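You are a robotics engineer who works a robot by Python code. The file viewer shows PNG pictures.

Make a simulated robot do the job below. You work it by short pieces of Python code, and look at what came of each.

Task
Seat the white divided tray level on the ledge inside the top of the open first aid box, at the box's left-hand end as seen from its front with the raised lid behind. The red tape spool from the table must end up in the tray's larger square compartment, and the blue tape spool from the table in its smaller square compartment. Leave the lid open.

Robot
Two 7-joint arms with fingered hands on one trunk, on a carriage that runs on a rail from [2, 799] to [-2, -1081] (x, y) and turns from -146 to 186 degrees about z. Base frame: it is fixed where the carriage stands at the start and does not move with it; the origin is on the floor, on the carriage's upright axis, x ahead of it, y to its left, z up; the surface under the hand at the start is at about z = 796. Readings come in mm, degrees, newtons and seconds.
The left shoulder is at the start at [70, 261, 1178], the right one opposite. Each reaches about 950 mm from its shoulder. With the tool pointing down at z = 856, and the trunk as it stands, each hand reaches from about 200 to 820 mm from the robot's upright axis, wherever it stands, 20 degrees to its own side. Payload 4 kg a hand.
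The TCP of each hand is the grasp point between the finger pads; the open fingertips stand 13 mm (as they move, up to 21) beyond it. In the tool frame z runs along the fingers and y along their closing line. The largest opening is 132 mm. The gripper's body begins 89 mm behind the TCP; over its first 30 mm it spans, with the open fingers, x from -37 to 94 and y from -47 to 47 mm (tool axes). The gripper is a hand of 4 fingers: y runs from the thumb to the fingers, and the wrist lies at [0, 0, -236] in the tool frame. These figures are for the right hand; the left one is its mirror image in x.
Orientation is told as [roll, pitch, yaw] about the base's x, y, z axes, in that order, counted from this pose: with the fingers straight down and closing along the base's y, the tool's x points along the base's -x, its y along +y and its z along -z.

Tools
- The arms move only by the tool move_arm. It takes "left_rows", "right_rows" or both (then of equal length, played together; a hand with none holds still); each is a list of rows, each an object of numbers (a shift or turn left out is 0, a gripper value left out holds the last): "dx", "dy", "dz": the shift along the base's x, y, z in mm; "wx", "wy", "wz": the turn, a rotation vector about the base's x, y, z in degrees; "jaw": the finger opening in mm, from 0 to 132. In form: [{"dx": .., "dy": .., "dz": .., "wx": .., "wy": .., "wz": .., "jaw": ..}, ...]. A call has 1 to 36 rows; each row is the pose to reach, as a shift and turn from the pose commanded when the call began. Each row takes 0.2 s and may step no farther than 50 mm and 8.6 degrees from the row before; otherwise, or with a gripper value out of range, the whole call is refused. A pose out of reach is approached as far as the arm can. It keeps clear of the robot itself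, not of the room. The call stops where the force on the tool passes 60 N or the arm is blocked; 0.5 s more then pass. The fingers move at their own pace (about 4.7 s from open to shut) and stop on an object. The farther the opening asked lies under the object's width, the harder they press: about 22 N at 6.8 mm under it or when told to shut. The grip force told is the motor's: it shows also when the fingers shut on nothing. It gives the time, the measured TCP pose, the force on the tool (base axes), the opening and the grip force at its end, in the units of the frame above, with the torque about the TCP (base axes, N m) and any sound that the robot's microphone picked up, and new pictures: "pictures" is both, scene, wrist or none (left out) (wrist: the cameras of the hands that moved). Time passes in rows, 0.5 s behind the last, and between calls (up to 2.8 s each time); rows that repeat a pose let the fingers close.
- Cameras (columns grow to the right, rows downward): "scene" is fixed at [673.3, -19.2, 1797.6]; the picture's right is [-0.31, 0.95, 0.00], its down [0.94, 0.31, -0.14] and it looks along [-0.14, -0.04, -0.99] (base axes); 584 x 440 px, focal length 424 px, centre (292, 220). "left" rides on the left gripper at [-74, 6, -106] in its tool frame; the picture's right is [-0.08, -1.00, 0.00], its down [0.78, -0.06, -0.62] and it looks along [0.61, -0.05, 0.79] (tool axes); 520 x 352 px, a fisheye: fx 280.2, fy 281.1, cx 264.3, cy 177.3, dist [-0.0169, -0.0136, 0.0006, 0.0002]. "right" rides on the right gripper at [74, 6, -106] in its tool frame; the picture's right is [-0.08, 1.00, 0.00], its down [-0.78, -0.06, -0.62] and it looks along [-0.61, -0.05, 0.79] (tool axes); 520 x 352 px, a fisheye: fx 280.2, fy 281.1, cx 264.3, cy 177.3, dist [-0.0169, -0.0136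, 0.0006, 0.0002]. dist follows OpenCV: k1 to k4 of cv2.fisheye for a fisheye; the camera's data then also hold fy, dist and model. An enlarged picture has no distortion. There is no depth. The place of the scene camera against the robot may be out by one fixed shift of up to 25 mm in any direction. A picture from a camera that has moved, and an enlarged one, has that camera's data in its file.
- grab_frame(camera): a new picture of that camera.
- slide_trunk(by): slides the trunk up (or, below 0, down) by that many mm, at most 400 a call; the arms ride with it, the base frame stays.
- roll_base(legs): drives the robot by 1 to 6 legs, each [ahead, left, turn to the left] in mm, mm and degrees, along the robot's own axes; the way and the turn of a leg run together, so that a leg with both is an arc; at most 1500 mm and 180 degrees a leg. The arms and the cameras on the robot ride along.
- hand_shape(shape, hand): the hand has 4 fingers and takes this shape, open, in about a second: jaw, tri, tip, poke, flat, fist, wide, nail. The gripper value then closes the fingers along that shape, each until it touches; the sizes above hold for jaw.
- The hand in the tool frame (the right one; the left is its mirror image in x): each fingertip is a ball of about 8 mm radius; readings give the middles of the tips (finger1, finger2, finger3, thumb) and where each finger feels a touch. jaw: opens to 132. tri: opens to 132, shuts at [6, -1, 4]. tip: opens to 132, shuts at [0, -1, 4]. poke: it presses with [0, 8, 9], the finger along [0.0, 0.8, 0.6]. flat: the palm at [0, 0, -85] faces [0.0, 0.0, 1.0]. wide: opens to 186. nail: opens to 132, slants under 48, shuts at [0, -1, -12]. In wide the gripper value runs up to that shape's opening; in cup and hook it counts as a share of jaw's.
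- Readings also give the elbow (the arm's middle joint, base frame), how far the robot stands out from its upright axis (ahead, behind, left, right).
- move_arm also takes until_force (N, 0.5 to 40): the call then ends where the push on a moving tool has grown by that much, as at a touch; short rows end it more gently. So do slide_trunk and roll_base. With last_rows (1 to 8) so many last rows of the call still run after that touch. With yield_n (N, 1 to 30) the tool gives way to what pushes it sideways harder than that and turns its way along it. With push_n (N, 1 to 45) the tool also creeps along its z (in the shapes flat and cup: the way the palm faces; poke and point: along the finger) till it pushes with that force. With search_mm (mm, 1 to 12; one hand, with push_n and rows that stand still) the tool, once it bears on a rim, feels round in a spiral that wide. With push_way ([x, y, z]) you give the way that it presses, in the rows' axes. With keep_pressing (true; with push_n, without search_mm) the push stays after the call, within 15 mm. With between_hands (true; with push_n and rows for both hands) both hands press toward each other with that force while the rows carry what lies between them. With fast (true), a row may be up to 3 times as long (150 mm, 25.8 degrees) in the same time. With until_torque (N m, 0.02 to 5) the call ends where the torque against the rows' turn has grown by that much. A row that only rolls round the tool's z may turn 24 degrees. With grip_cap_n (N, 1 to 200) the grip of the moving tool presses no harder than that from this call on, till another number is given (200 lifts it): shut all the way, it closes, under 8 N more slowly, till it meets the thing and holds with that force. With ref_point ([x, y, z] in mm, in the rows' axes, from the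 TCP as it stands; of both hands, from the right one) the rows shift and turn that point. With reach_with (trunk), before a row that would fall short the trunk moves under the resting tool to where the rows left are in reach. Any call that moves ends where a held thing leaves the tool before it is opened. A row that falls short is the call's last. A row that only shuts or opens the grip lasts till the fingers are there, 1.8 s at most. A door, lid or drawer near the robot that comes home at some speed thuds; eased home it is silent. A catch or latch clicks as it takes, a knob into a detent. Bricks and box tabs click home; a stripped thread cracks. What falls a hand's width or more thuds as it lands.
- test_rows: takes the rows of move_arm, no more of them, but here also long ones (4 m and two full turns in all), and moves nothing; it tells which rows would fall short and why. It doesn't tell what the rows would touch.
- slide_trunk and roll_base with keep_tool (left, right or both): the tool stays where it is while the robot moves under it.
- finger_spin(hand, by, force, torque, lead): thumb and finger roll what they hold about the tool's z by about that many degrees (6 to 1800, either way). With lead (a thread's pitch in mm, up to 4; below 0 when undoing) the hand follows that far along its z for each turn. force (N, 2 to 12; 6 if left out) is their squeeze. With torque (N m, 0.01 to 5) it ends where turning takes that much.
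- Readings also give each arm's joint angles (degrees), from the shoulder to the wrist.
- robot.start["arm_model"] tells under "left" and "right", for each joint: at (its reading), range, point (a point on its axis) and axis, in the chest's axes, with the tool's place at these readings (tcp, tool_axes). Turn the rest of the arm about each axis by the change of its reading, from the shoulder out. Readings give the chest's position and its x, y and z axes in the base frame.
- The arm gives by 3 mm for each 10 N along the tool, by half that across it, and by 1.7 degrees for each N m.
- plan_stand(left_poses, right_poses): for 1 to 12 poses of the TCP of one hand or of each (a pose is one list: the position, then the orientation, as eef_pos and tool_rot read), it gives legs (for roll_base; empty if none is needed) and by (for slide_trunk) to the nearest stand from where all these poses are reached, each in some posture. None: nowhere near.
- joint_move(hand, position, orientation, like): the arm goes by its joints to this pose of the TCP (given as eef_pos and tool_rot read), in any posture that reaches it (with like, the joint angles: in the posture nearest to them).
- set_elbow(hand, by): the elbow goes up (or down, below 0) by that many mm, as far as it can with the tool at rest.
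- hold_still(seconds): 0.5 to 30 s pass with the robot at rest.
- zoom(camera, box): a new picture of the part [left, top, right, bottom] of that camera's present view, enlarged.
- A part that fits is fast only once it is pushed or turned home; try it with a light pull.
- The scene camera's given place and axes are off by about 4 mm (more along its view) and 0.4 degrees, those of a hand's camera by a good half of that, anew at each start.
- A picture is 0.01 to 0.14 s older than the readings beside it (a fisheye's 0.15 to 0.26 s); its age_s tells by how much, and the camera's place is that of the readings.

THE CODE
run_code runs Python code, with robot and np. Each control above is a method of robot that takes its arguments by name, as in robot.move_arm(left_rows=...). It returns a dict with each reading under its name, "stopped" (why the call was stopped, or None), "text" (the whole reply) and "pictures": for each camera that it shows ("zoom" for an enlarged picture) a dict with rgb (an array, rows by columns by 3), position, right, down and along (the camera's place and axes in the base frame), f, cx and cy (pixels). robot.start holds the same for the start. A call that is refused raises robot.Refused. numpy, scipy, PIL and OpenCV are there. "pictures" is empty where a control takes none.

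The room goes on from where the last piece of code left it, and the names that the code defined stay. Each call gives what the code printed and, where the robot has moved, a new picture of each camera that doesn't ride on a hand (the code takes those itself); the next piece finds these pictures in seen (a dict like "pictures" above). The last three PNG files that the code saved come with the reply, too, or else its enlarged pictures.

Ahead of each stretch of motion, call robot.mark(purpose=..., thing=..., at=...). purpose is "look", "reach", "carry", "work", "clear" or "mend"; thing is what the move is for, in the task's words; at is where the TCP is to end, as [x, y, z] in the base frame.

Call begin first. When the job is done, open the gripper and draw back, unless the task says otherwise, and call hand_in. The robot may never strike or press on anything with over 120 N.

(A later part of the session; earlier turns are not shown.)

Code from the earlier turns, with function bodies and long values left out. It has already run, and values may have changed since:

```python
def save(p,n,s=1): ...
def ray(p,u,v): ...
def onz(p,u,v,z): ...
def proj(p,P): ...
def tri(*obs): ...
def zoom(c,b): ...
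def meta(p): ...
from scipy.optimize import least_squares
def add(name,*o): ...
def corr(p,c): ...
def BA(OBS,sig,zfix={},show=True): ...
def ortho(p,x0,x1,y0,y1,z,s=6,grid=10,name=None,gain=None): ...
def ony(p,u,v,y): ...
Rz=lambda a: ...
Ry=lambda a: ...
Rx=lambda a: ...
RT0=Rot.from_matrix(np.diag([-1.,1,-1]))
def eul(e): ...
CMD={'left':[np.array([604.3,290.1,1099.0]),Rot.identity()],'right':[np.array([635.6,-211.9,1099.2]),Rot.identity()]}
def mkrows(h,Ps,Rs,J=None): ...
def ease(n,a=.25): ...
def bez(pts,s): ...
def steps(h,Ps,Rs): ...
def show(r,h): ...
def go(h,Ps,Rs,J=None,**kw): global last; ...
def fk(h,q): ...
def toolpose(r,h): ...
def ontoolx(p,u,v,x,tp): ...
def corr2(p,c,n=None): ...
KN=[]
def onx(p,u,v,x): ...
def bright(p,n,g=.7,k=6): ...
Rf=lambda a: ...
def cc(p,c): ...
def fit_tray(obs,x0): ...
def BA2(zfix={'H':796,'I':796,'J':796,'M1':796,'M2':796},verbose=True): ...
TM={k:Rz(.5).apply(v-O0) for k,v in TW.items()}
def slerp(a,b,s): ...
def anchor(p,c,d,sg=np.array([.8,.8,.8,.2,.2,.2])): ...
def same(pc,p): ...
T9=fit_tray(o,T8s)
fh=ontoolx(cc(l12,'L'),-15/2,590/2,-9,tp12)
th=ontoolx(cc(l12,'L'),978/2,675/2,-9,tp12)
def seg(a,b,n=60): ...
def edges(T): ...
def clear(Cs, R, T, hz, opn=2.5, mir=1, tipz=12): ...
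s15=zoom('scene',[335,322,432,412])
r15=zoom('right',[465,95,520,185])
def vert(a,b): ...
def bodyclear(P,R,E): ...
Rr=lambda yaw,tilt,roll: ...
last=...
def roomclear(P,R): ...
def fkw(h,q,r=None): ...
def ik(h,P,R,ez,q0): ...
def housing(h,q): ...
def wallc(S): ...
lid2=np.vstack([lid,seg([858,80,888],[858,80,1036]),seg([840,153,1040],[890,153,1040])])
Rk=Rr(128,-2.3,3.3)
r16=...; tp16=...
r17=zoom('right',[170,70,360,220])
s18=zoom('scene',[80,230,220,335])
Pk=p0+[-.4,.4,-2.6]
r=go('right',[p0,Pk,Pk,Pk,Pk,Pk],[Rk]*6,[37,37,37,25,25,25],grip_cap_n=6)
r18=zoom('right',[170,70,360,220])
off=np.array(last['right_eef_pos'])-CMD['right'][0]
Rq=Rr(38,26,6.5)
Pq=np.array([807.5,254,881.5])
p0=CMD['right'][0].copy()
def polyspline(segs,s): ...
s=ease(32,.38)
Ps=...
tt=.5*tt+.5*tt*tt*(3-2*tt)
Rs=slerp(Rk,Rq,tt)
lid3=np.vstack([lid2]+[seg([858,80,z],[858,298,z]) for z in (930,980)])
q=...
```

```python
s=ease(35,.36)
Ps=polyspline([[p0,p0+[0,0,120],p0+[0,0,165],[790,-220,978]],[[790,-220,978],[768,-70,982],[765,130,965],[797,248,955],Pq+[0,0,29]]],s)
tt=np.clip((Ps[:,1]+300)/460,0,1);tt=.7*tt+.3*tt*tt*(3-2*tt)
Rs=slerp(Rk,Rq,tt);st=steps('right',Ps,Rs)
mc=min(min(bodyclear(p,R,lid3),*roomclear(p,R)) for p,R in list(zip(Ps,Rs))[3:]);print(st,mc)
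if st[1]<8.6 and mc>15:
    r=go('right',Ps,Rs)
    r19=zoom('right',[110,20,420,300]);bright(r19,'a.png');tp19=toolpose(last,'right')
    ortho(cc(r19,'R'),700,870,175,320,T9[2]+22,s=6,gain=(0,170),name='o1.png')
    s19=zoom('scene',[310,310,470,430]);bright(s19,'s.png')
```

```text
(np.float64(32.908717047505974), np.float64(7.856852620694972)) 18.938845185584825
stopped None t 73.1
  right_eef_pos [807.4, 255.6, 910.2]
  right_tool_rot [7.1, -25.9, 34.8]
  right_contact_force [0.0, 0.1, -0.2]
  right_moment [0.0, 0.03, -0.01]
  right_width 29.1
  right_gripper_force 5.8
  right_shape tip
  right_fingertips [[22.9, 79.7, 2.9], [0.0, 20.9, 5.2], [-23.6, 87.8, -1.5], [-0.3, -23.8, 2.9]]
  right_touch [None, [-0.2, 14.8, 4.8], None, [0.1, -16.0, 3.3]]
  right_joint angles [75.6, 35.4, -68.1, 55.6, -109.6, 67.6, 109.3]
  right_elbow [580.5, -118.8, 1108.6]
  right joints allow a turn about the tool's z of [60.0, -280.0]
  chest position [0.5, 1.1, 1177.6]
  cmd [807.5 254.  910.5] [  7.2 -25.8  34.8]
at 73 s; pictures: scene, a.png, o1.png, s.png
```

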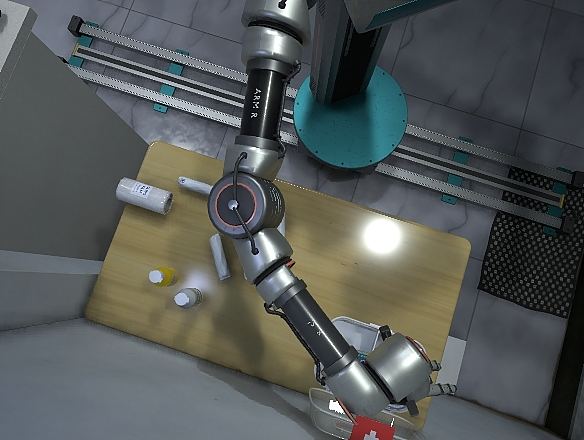

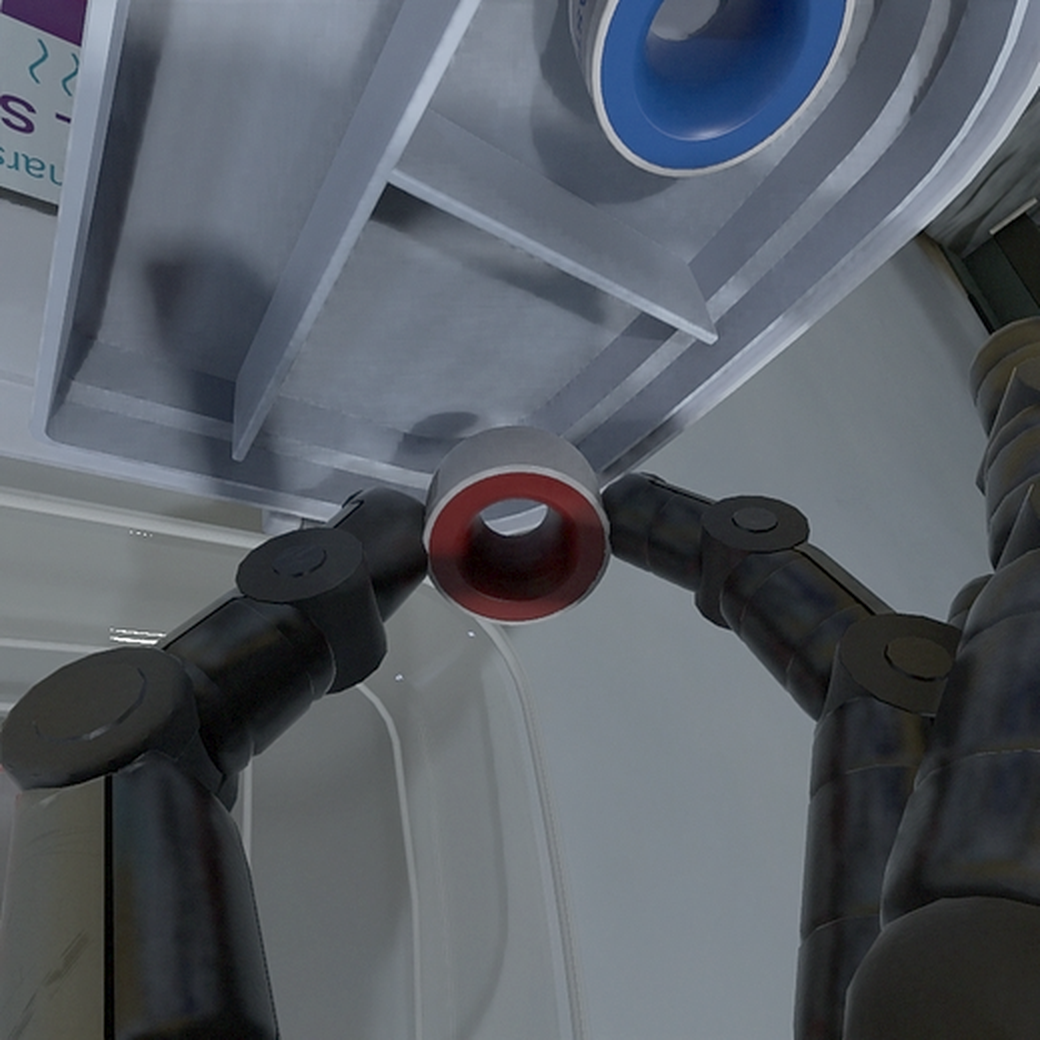

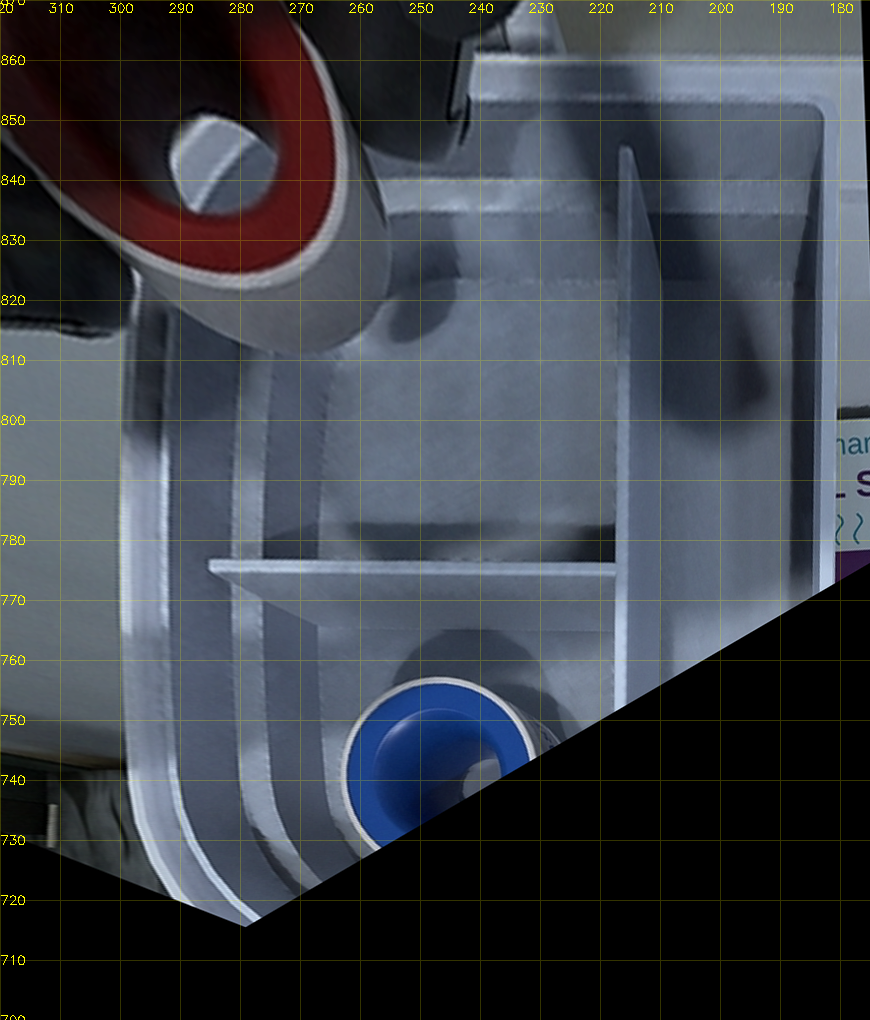

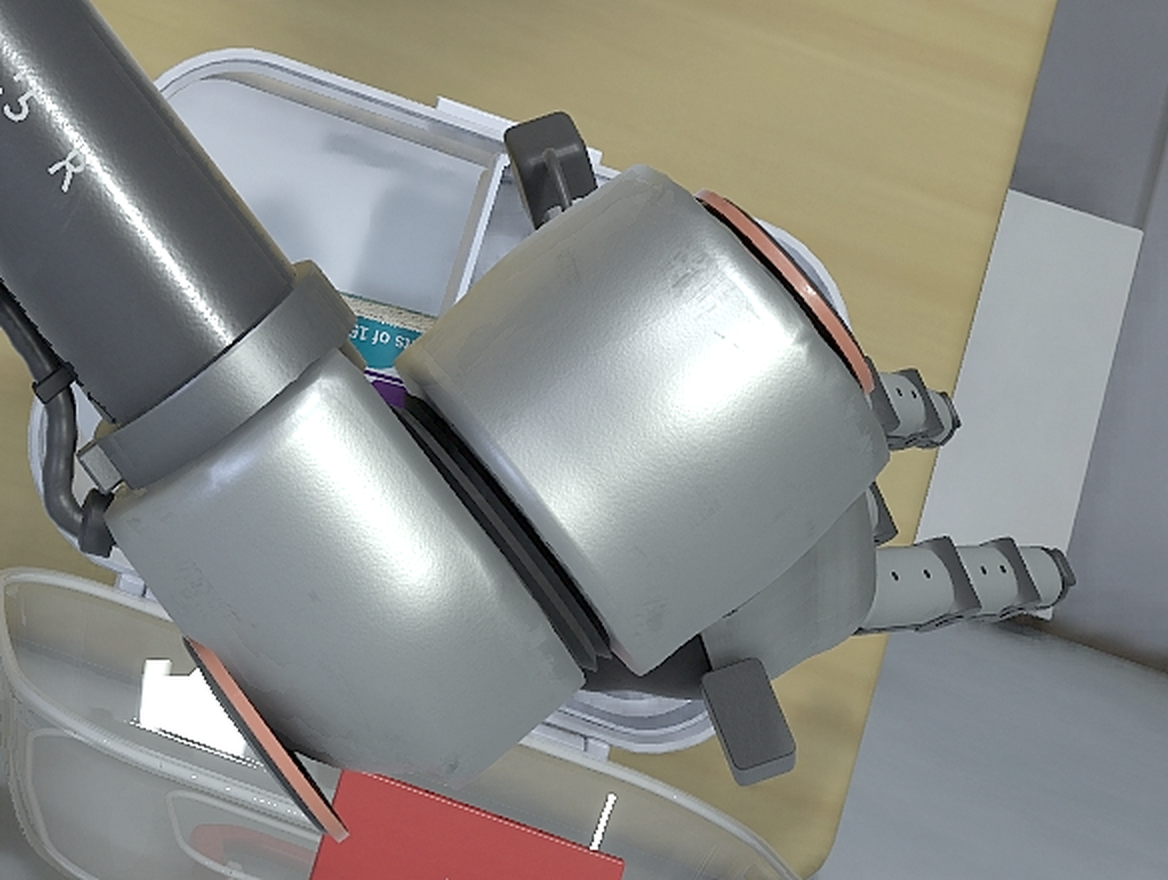

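```python
KN.append(('R',r16,tp16[0]+tp16[1]@[0,-31.3,3.6],96,301));KN.append(('R',r16,tp16[0]+tp16[1]@[0,29.9,5.5],422.5,278))
add('red',('R16',r16,486,449))
for k,uv,sv,rv in [('D',(237,459),(507,758),(393,873)),('E',(714,339),(909,541),(968,572)),('F',(385,172),(606,438),(604,599))]:
    add(k+'15',('R19',r19,*uv),('S',s15,*sv),('R3',r15,*rv))
C2,X2=BA2(verbose=False)
with np.printoptions(precision=2): print({k:C2[k] for k in('R','R19','R16')},[X2[k+'15'] for k in 'DEF'])
p19=cc(r19,'R')
def res(x): return np.concatenate([proj(p19,x[:3]+Rz(x[3]).apply(TM[k]))[0]-np.array(uv)/2 for k,uv in dict(D=(237,459),E=(714,339),F=(385,172),B=(40,435)).items()])
sx=least_squares(res,[781,217,857,0]);T19=np.r_[sx.x[:3],0,0,sx.x[3]];print(T19,sx.fun)
def clear2(P,R,T,opn=3):
    M=R*RT0;E=edges(T);out={}
    parts={'finger':([0,21.5+opn,5],[0,fh[1]-1+opn,fh[2]],10),'thumb':([0,-24-opn,3.3],[0,th[1]-opn,th[2]],10),'sp1':([23,80,2.5],[23,80,-22],10)}
    for k,(a,b,r) in parts.items():
        S=P+M.apply(seg(a,b,14));out[k]=float(round(np.linalg.norm(S[:,None]-E[None],axis=2).min()-r,1))
    rel=(Rk*RT0).inv()
    ring=np.array([[0,-1.2,4]+rel.apply([16*np.cos(a),16*np.sin(a),-12]) for a in np.linspace(0,6.28,24)])
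    out['spool']=float(round((P+M.apply(ring))[:,2].min()-T[2]-2.1,1));out['nail']=float(round((P+M.apply([5,-29-opn,14]))[2]-T[2]-2.1,1))
    return out
for a in [(38,26,6.5),(38,26,8),(37,25,8)]:
  for P in ([807.4,255.6,882.5],[808.5,255,882.5],[809,255.6,882.5],[807.4,254.6,882.5]):
    print(a,P,clear2(np.array(P),Rr(*a),T19),round(bodyclear(np.array(P),Rr(*a),lid3)))
```

```text
{'R': array([-0.21,  0.35,  3.14, -0.12,  0.05, -0.02]), 'R19': array([-0.04,  0.16,  0.5 ,  0.02, -0.03,  0.02]), 'R16': array([-0.01,  0.44,  0.07, -0.07, -0.  , -0.  ])} [array([842.29, 217.28, 879.79]), array([775.51, 284.23, 879.35]), array([775.63, 218.57, 879.09])]
[780.  218.1 856.8   0.    0.   -0.5] [ 0.7 -1.2  0.1  0.  -0.1  0.4 -0.6  0.5]
(38, 26, 6.5) [807.4, 255.6, 882.5] {'finger': 1.0, 'thumb': 1.9, 'sp1': 1.2, 'spool': 1.8, 'nail': 5.3} 19
(38, 26, 6.5) [808.5, 255, 882.5] {'finger': 1.5, 'thumb': 1.4, 'sp1': 0.6, 'spool': 1.8, 'nail': 5.3} 18
(38, 26, 6.5) [809, 255.6, 882.5] {'finger': 1.0, 'thumb': 1.9, 'sp1': 1.2, 'spool': 1.8, 'nail': 5.3} 18
(38, 26, 6.5) [807.4, 254.6, 882.5] {'finger': 1.9, 'thumb': 1.1, 'sp1': 0.3, 'spool': 1.8, 'nail': 5.3} 19
(38, 26, 8) [807.4, 255.6, 882.5] {'finger': 1.3, 'thumb': 1.3, 'sp1': 1.8, 'spool': 1.8, 'nail': 4.6} 19
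(38, 26, 8) [808.5, 255, 882.5] {'finger': 1.8, 'thumb': 0.8, 'sp1': 1.3, 'spool': 1.8, 'nail': 4.6} 19
(38, 26, 8) [809, 255.6, 882.5] {'finger': 1.2, 'thumb': 1.3, 'sp1': 1.8, 'spool': 1.8, 'nail': 4.6} 18
(38, 26, 8) [807.4, 254.6, 882.5] {'finger': 2.2, 'thumb': 0.5, 'sp1': 0.9, 'spool': 1.8, 'nail': 4.6} 20
(37, 25, 8) [807.4, 255.6, 882.5] {'finger': 1.0, 'thumb': 1.1, 'sp1': 3.0, 'spool': 1.9, 'nail': 4.5} 20
(37, 25, 8) [808.5, 255, 882.5] {'finger': 1.6, 'thumb': 0.7, 'sp1': 2.4, 'spool': 1.9, 'nail': 4.5} 19
(37, 25, 8) [809, 255.6, 882.5] {'finger': 1.0, 'thumb': 1.1, 'sp1': 3.0, 'spool': 1.9, 'nail': 4.5} 18
(37, 25, 8) [807.4, 254.6, 882.5] {'finger': 2.0, 'thumb': 0.4, 'sp1': 2.1, 'spool': 1.9, 'nail': 4.5} 20
at 73 s; pictures: none, as the robot has not moved
```

```python
Rq2=Rr(37.5,25.5,7);Pq=np.array([807.6,254,881.3])
s=ease(7,.35)
r=go('right',bez([CMD['right'][0],Pq],s),slerp(Rq,Rq2,s),until_force=2.5)
r20=zoom('right',[110,20,420,300]);bright(r20,'a.png');tp20=toolpose(last,'right')
```

```text
stopped None t 75.1
  right_eef_pos [807.8, 255.5, 881.8]
  right_tool_rot [7.7, -25.4, 34.2]
  right_contact_force [-0.5, -0.3, 0.5]
  right_moment [-0.01, 0.02, -0.01]
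  right_width 29.1
  right_gripper_force 5.6
  right_shape tip
  right_fingertips [[22.9, 79.7, 2.9], [0.0, 20.9, 5.2], [-23.6, 87.8, -1.5], [-0.3, -23.8, 2.9]]
  right_touch [None, [-0.1, 15.6, 5.3], None, [0.3, -16.1, 2.4]]
  right_joint angles [73.2, 34.7, -68.1, 54.0, -109.7, 65.0, 109.1]
  right_elbow [579.3, -114.9, 1097.3]
  right joints allow a turn about the tool's z of [60.0, -280.0]
  chest position [0.5, 1.0, 1177.6]
  cmd [807.6 254.  881.3] [  7.7 -25.3  34.2]
at 75 s; pictures: scene, a.png
```

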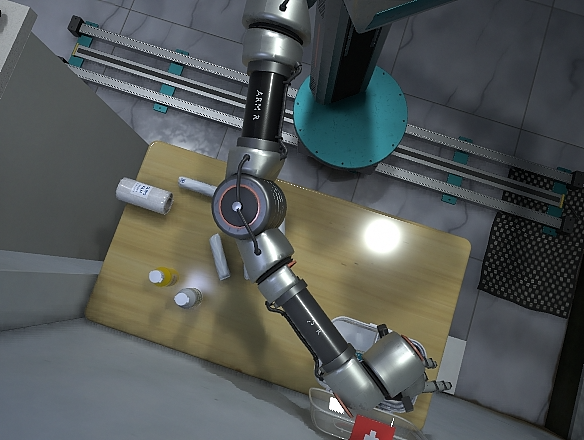

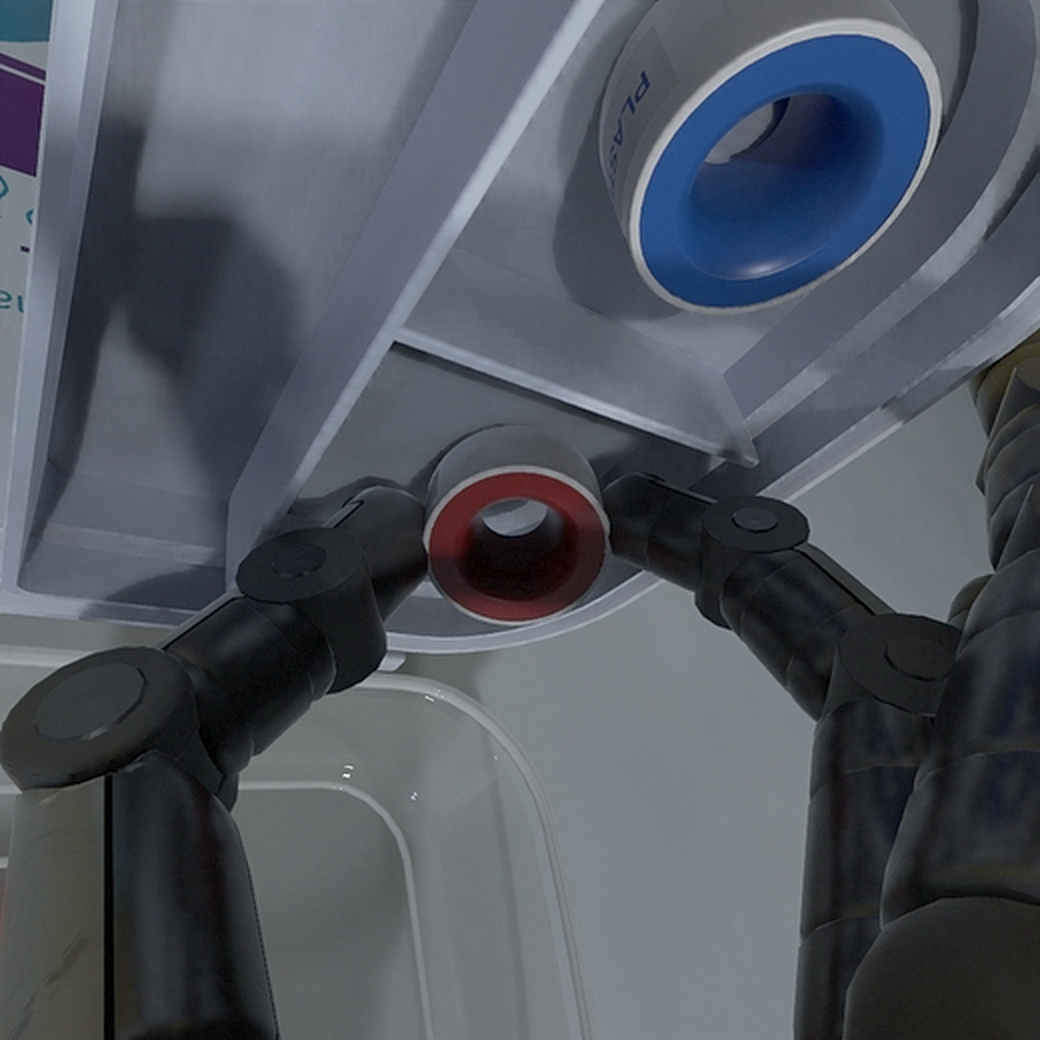

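```python
Pe=np.array([630,150,1000.])
robot.mark(purpose='clear',thing='red tape spool',at=[float(v) for v in Pe])
s=ease(14,.38);p0=CMD['right'][0].copy()
Ps=[p0,p0]+list(bez([p0,p0+[0,0,55],p0+[-15,0,90],Pe],s))
print(min(bodyclear(p,Rq2,lid3) for p in Ps),[round(p[2]) for p in Ps])
r=go('right',Ps,[Rq2]*16,[38]*8+[90]*8)
s21=zoom('scene',[335,322,432,412]);bright(s21,'s.png')
s22=zoom('scene',[70,130,480,440]);save(s22,'b.png',2)
r21=zoom('right',[180,20,420,220]);bright(r21,'a.png')
```

```text
16.49574944893321 [881, 881, 884, 893, 907, 926, 945, 961, 972, 981, 988, 993, 996, 998, 1000, 1000]
stopped None t 79.2
  right_eef_pos [630.2, 151.2, 1000.4]
  right_tool_rot [7.7, -25.5, 34.1]
  right_contact_force [1.2, -0.1, -0.1]
  right_moment [0.0, 0.03, 0.0]
  right_width 88.1
  right_gripper_force 0.2
  right_shape tip
  right_fingertips [[23.3, 103.5, -11.9], [0.2, 51.9, 4.6], [-22.5, 101.1, -11.0], [-0.4, -53.2, 5.2]]
  right_joint angles [78.2, 57.2, -66.5, 107.2, -107.2, 82.8, 139.9]
  right_elbow [577.2, -256.9, 1145.8]
  right joints allow a turn about the tool's z of [30.0, -310.0]
  chest position [0.4, 0.9, 1177.8]
  cmd [ 630.  150. 1000.] [  7.7 -25.3  34.2]
at 79 s; pictures: scene, s.png, b.png, a.png
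```

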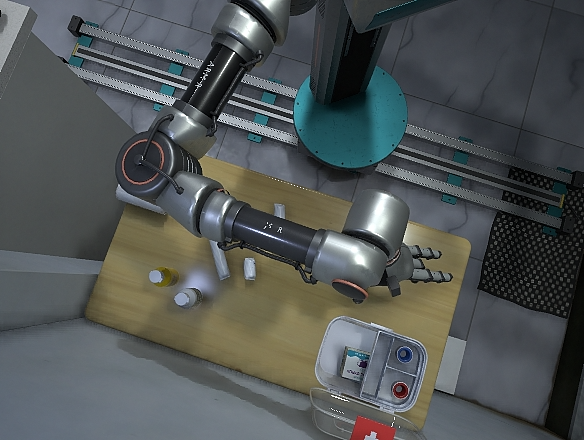

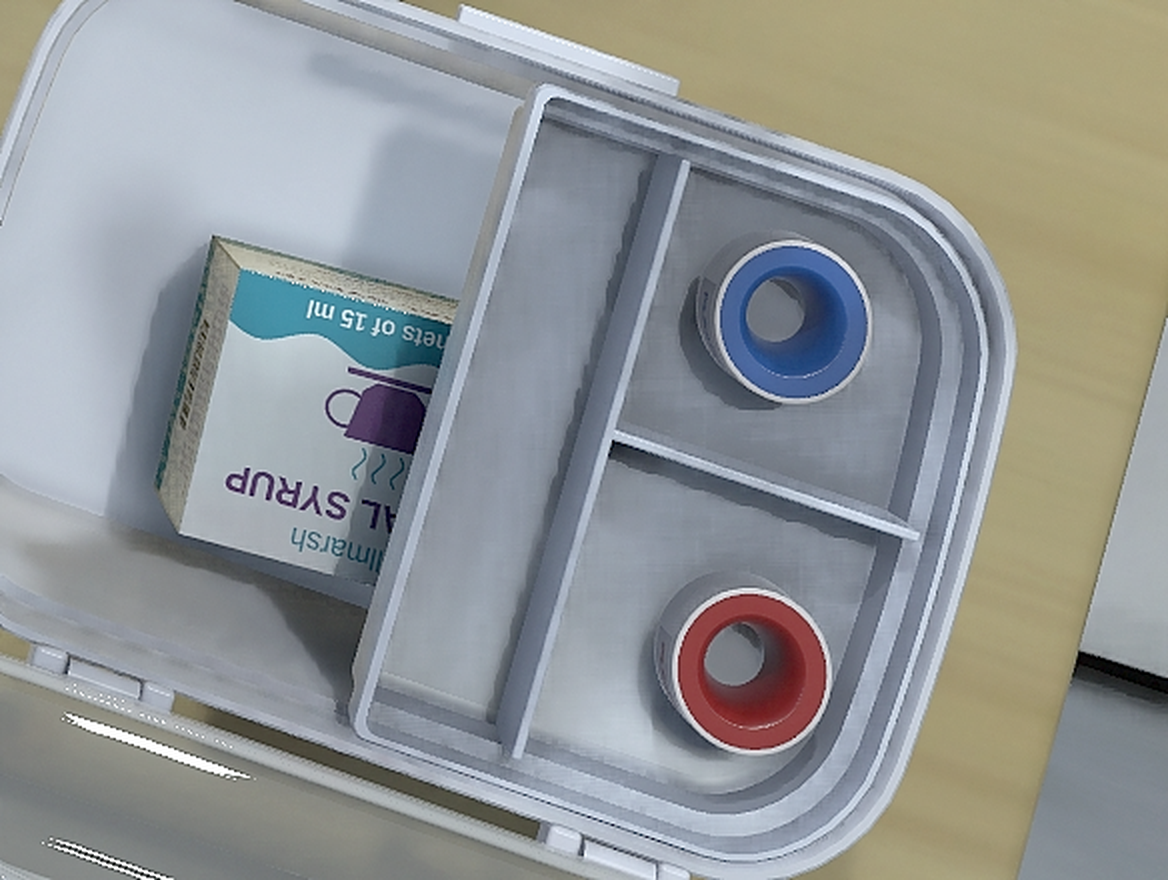

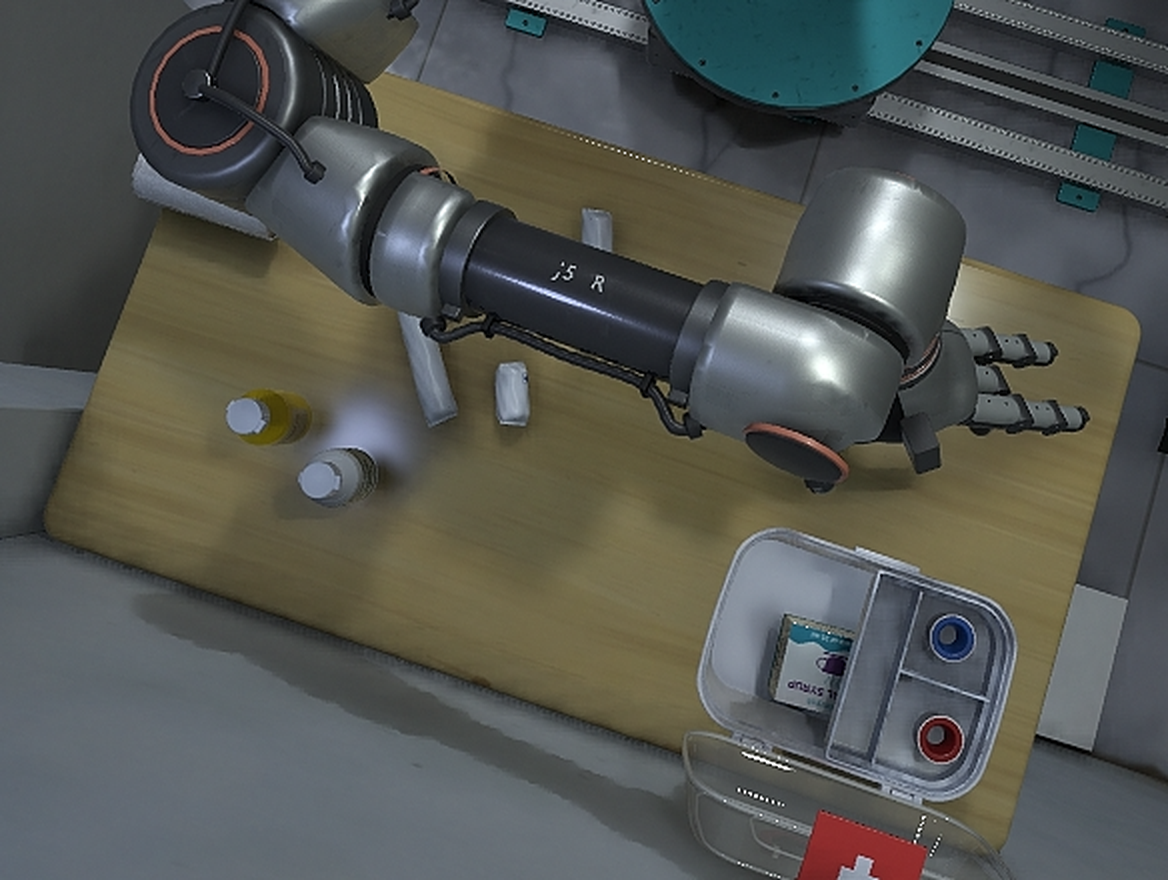

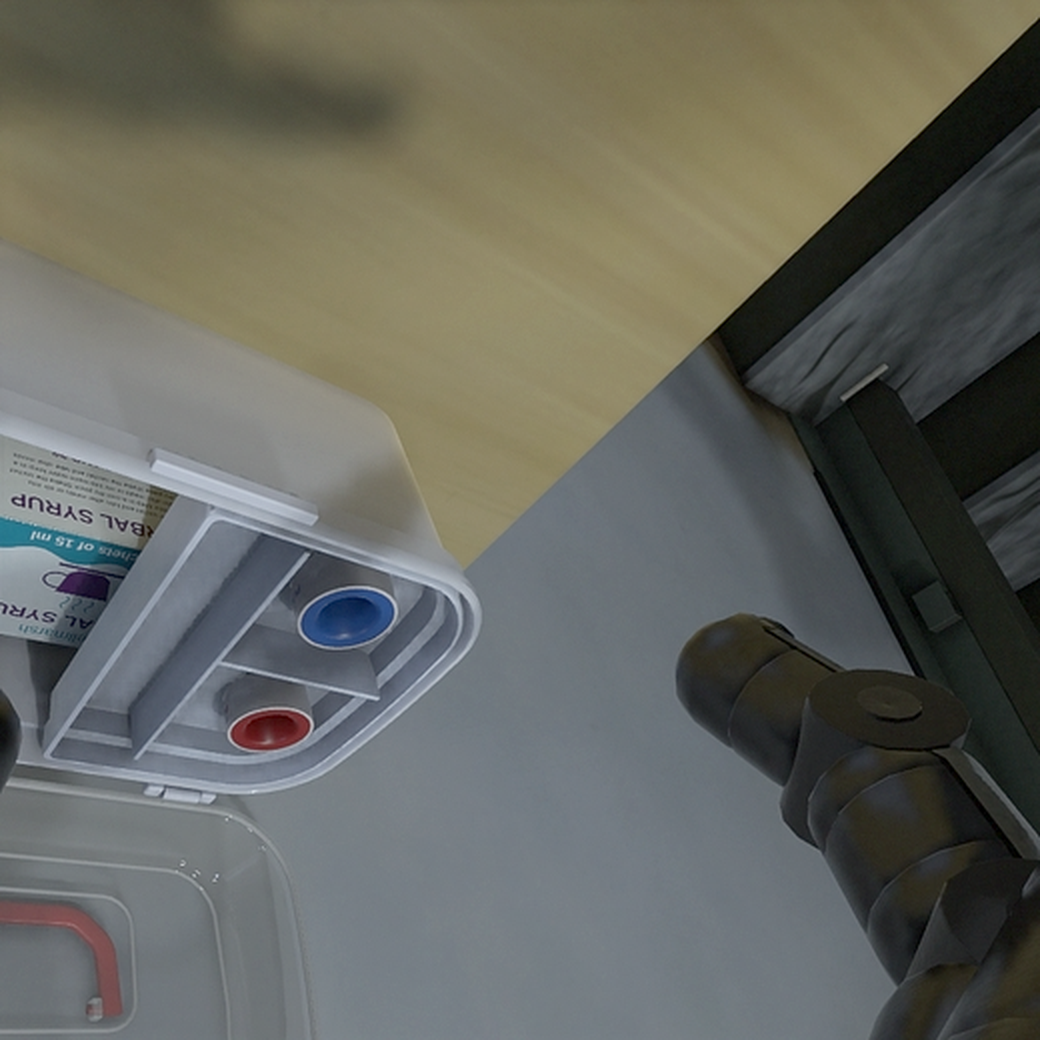

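```python
o=[(cc(r21,'R'),dict(A=(213,514),B=(49,754),C=(307,555),D=(136,757),E=(378,697),F=(219,663))),(cc(s21,'S'),dict(A=(543,91),B=(360,731),C=(685,162),D=(516,755),E=(917,537),F=(614,434)))]
Tf=fit_tray(o,T9)
for k in 'ABCDEF': print(k,tri(*[(p,d[k][0]/2,d[k][1]/2) for p,d in o])[0])
print('red',tri((o[0][0],271/2,730/2),(o[1][0],752/2,671/2))[0],'blue',tri((o[0][0],348/2,618/2),(o[1][0],793/2,321/2))[0])
print('lug+',tri((o[0][0],317/2,516/2),(o[1][0],679/2,81/2))[0],X2['lug+'])
print('caps',onz(cc(s22,'S'),243/2,416/2,906.6),X2['ycap'],onz(cc(s22,'S'),318/2,481/2,906.6),X2['gcap'])
ortho(cc(s21,'S'),695,870,120,310,882.5,s=5.5,gain=(20,190),name='o1.png')
r22=zoom('right',[120,105,260,215]);bright(r22,'a.png')
```

```text
tray [779.27 219.59 855.42   0.23   0.2    0.09] rms 0.7701543820100292
A [712.2 186.7 879.4]
B [846.7 187.2 879.3]
C [716.9 219.4 878.5]
D [841.6 219.1 877.8]
E [774.6 286.3 877.1]
F [774.3 220.4 878.4]
red [811.1 261.6 875.1] blue [741.1 250.8 874.8]
lug+ [701.5 213.2 879.2] [704.1 210.  879.8]
caps [ 748.7 -282.5  906.6] [ 748.9 -283.3  901.8] [ 774.9 -215.7  906.6] [ 774.7 -216.9  902.8]
at 79 s; pictures: o1.png, a.png
```

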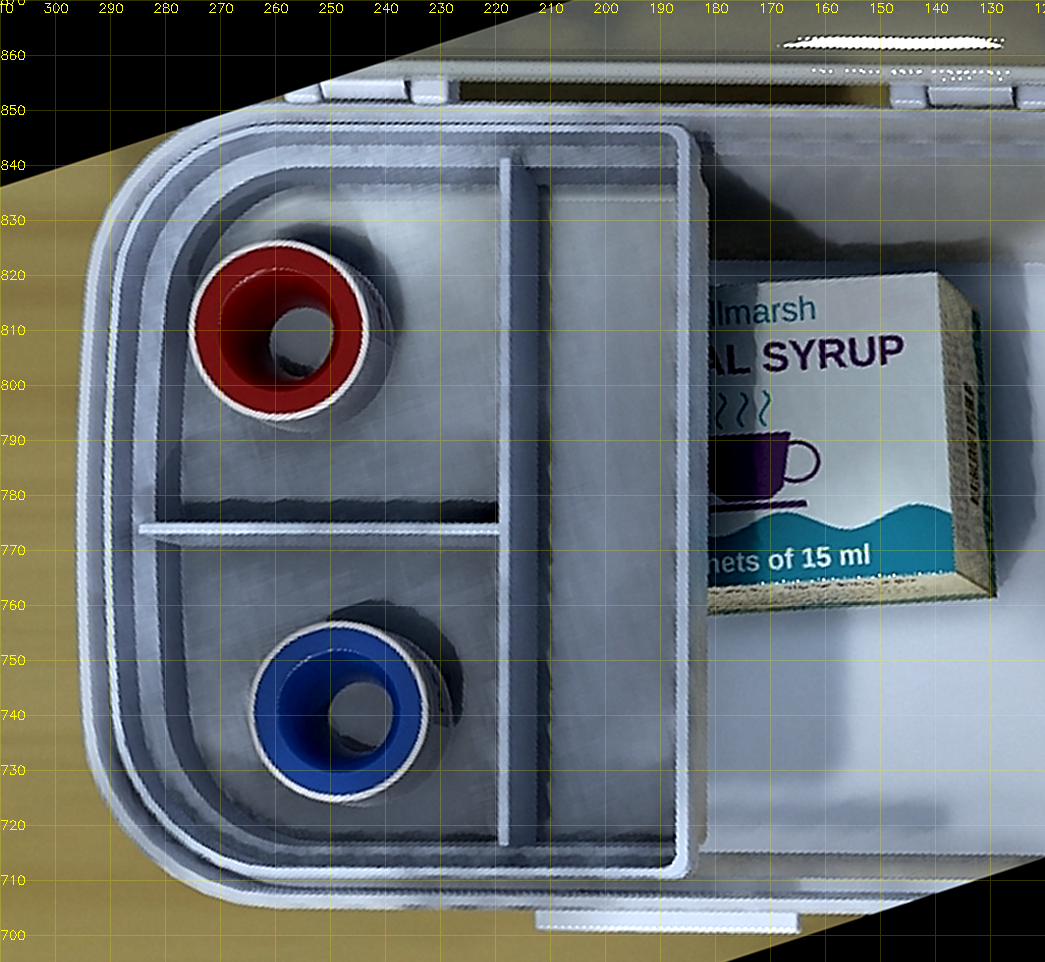

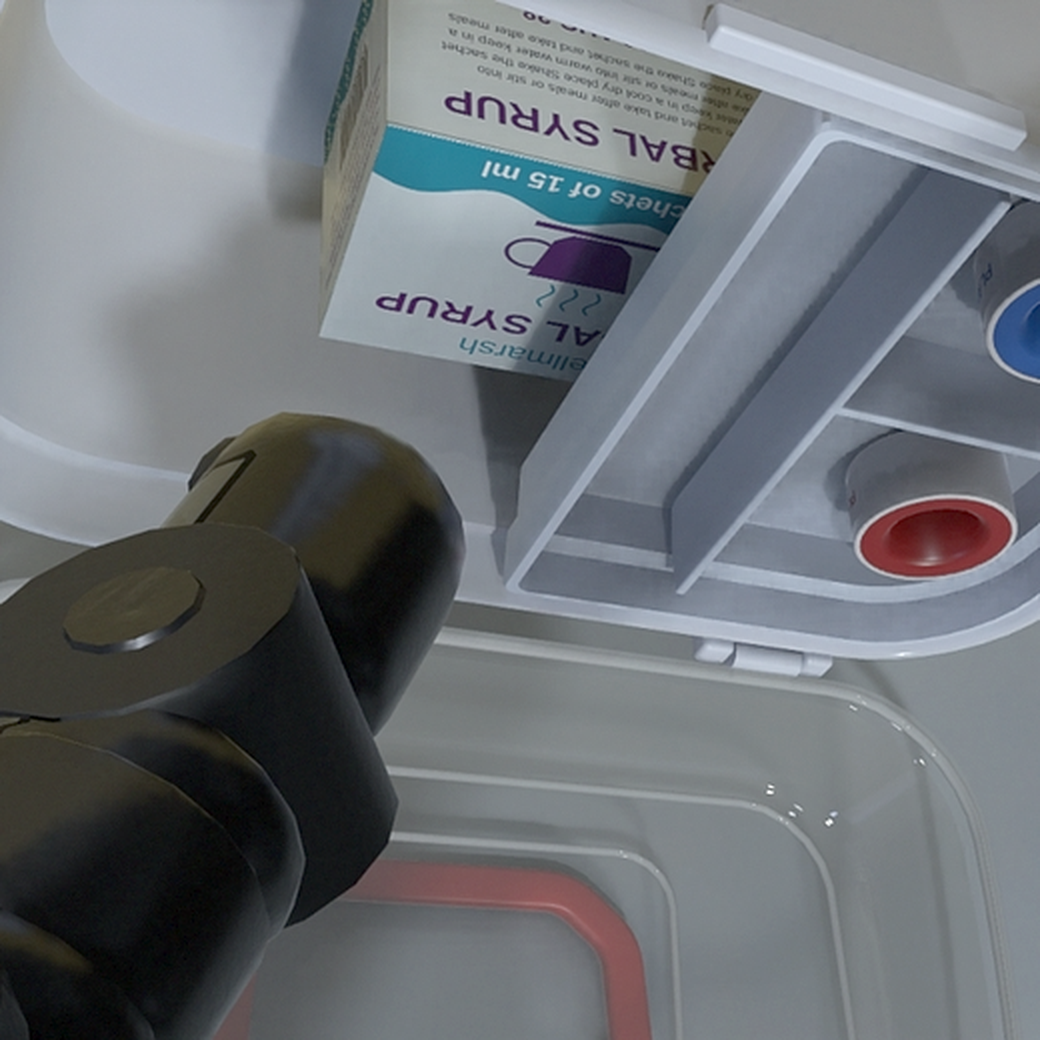

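Request:
hand_in()

```text
Handed in.
```

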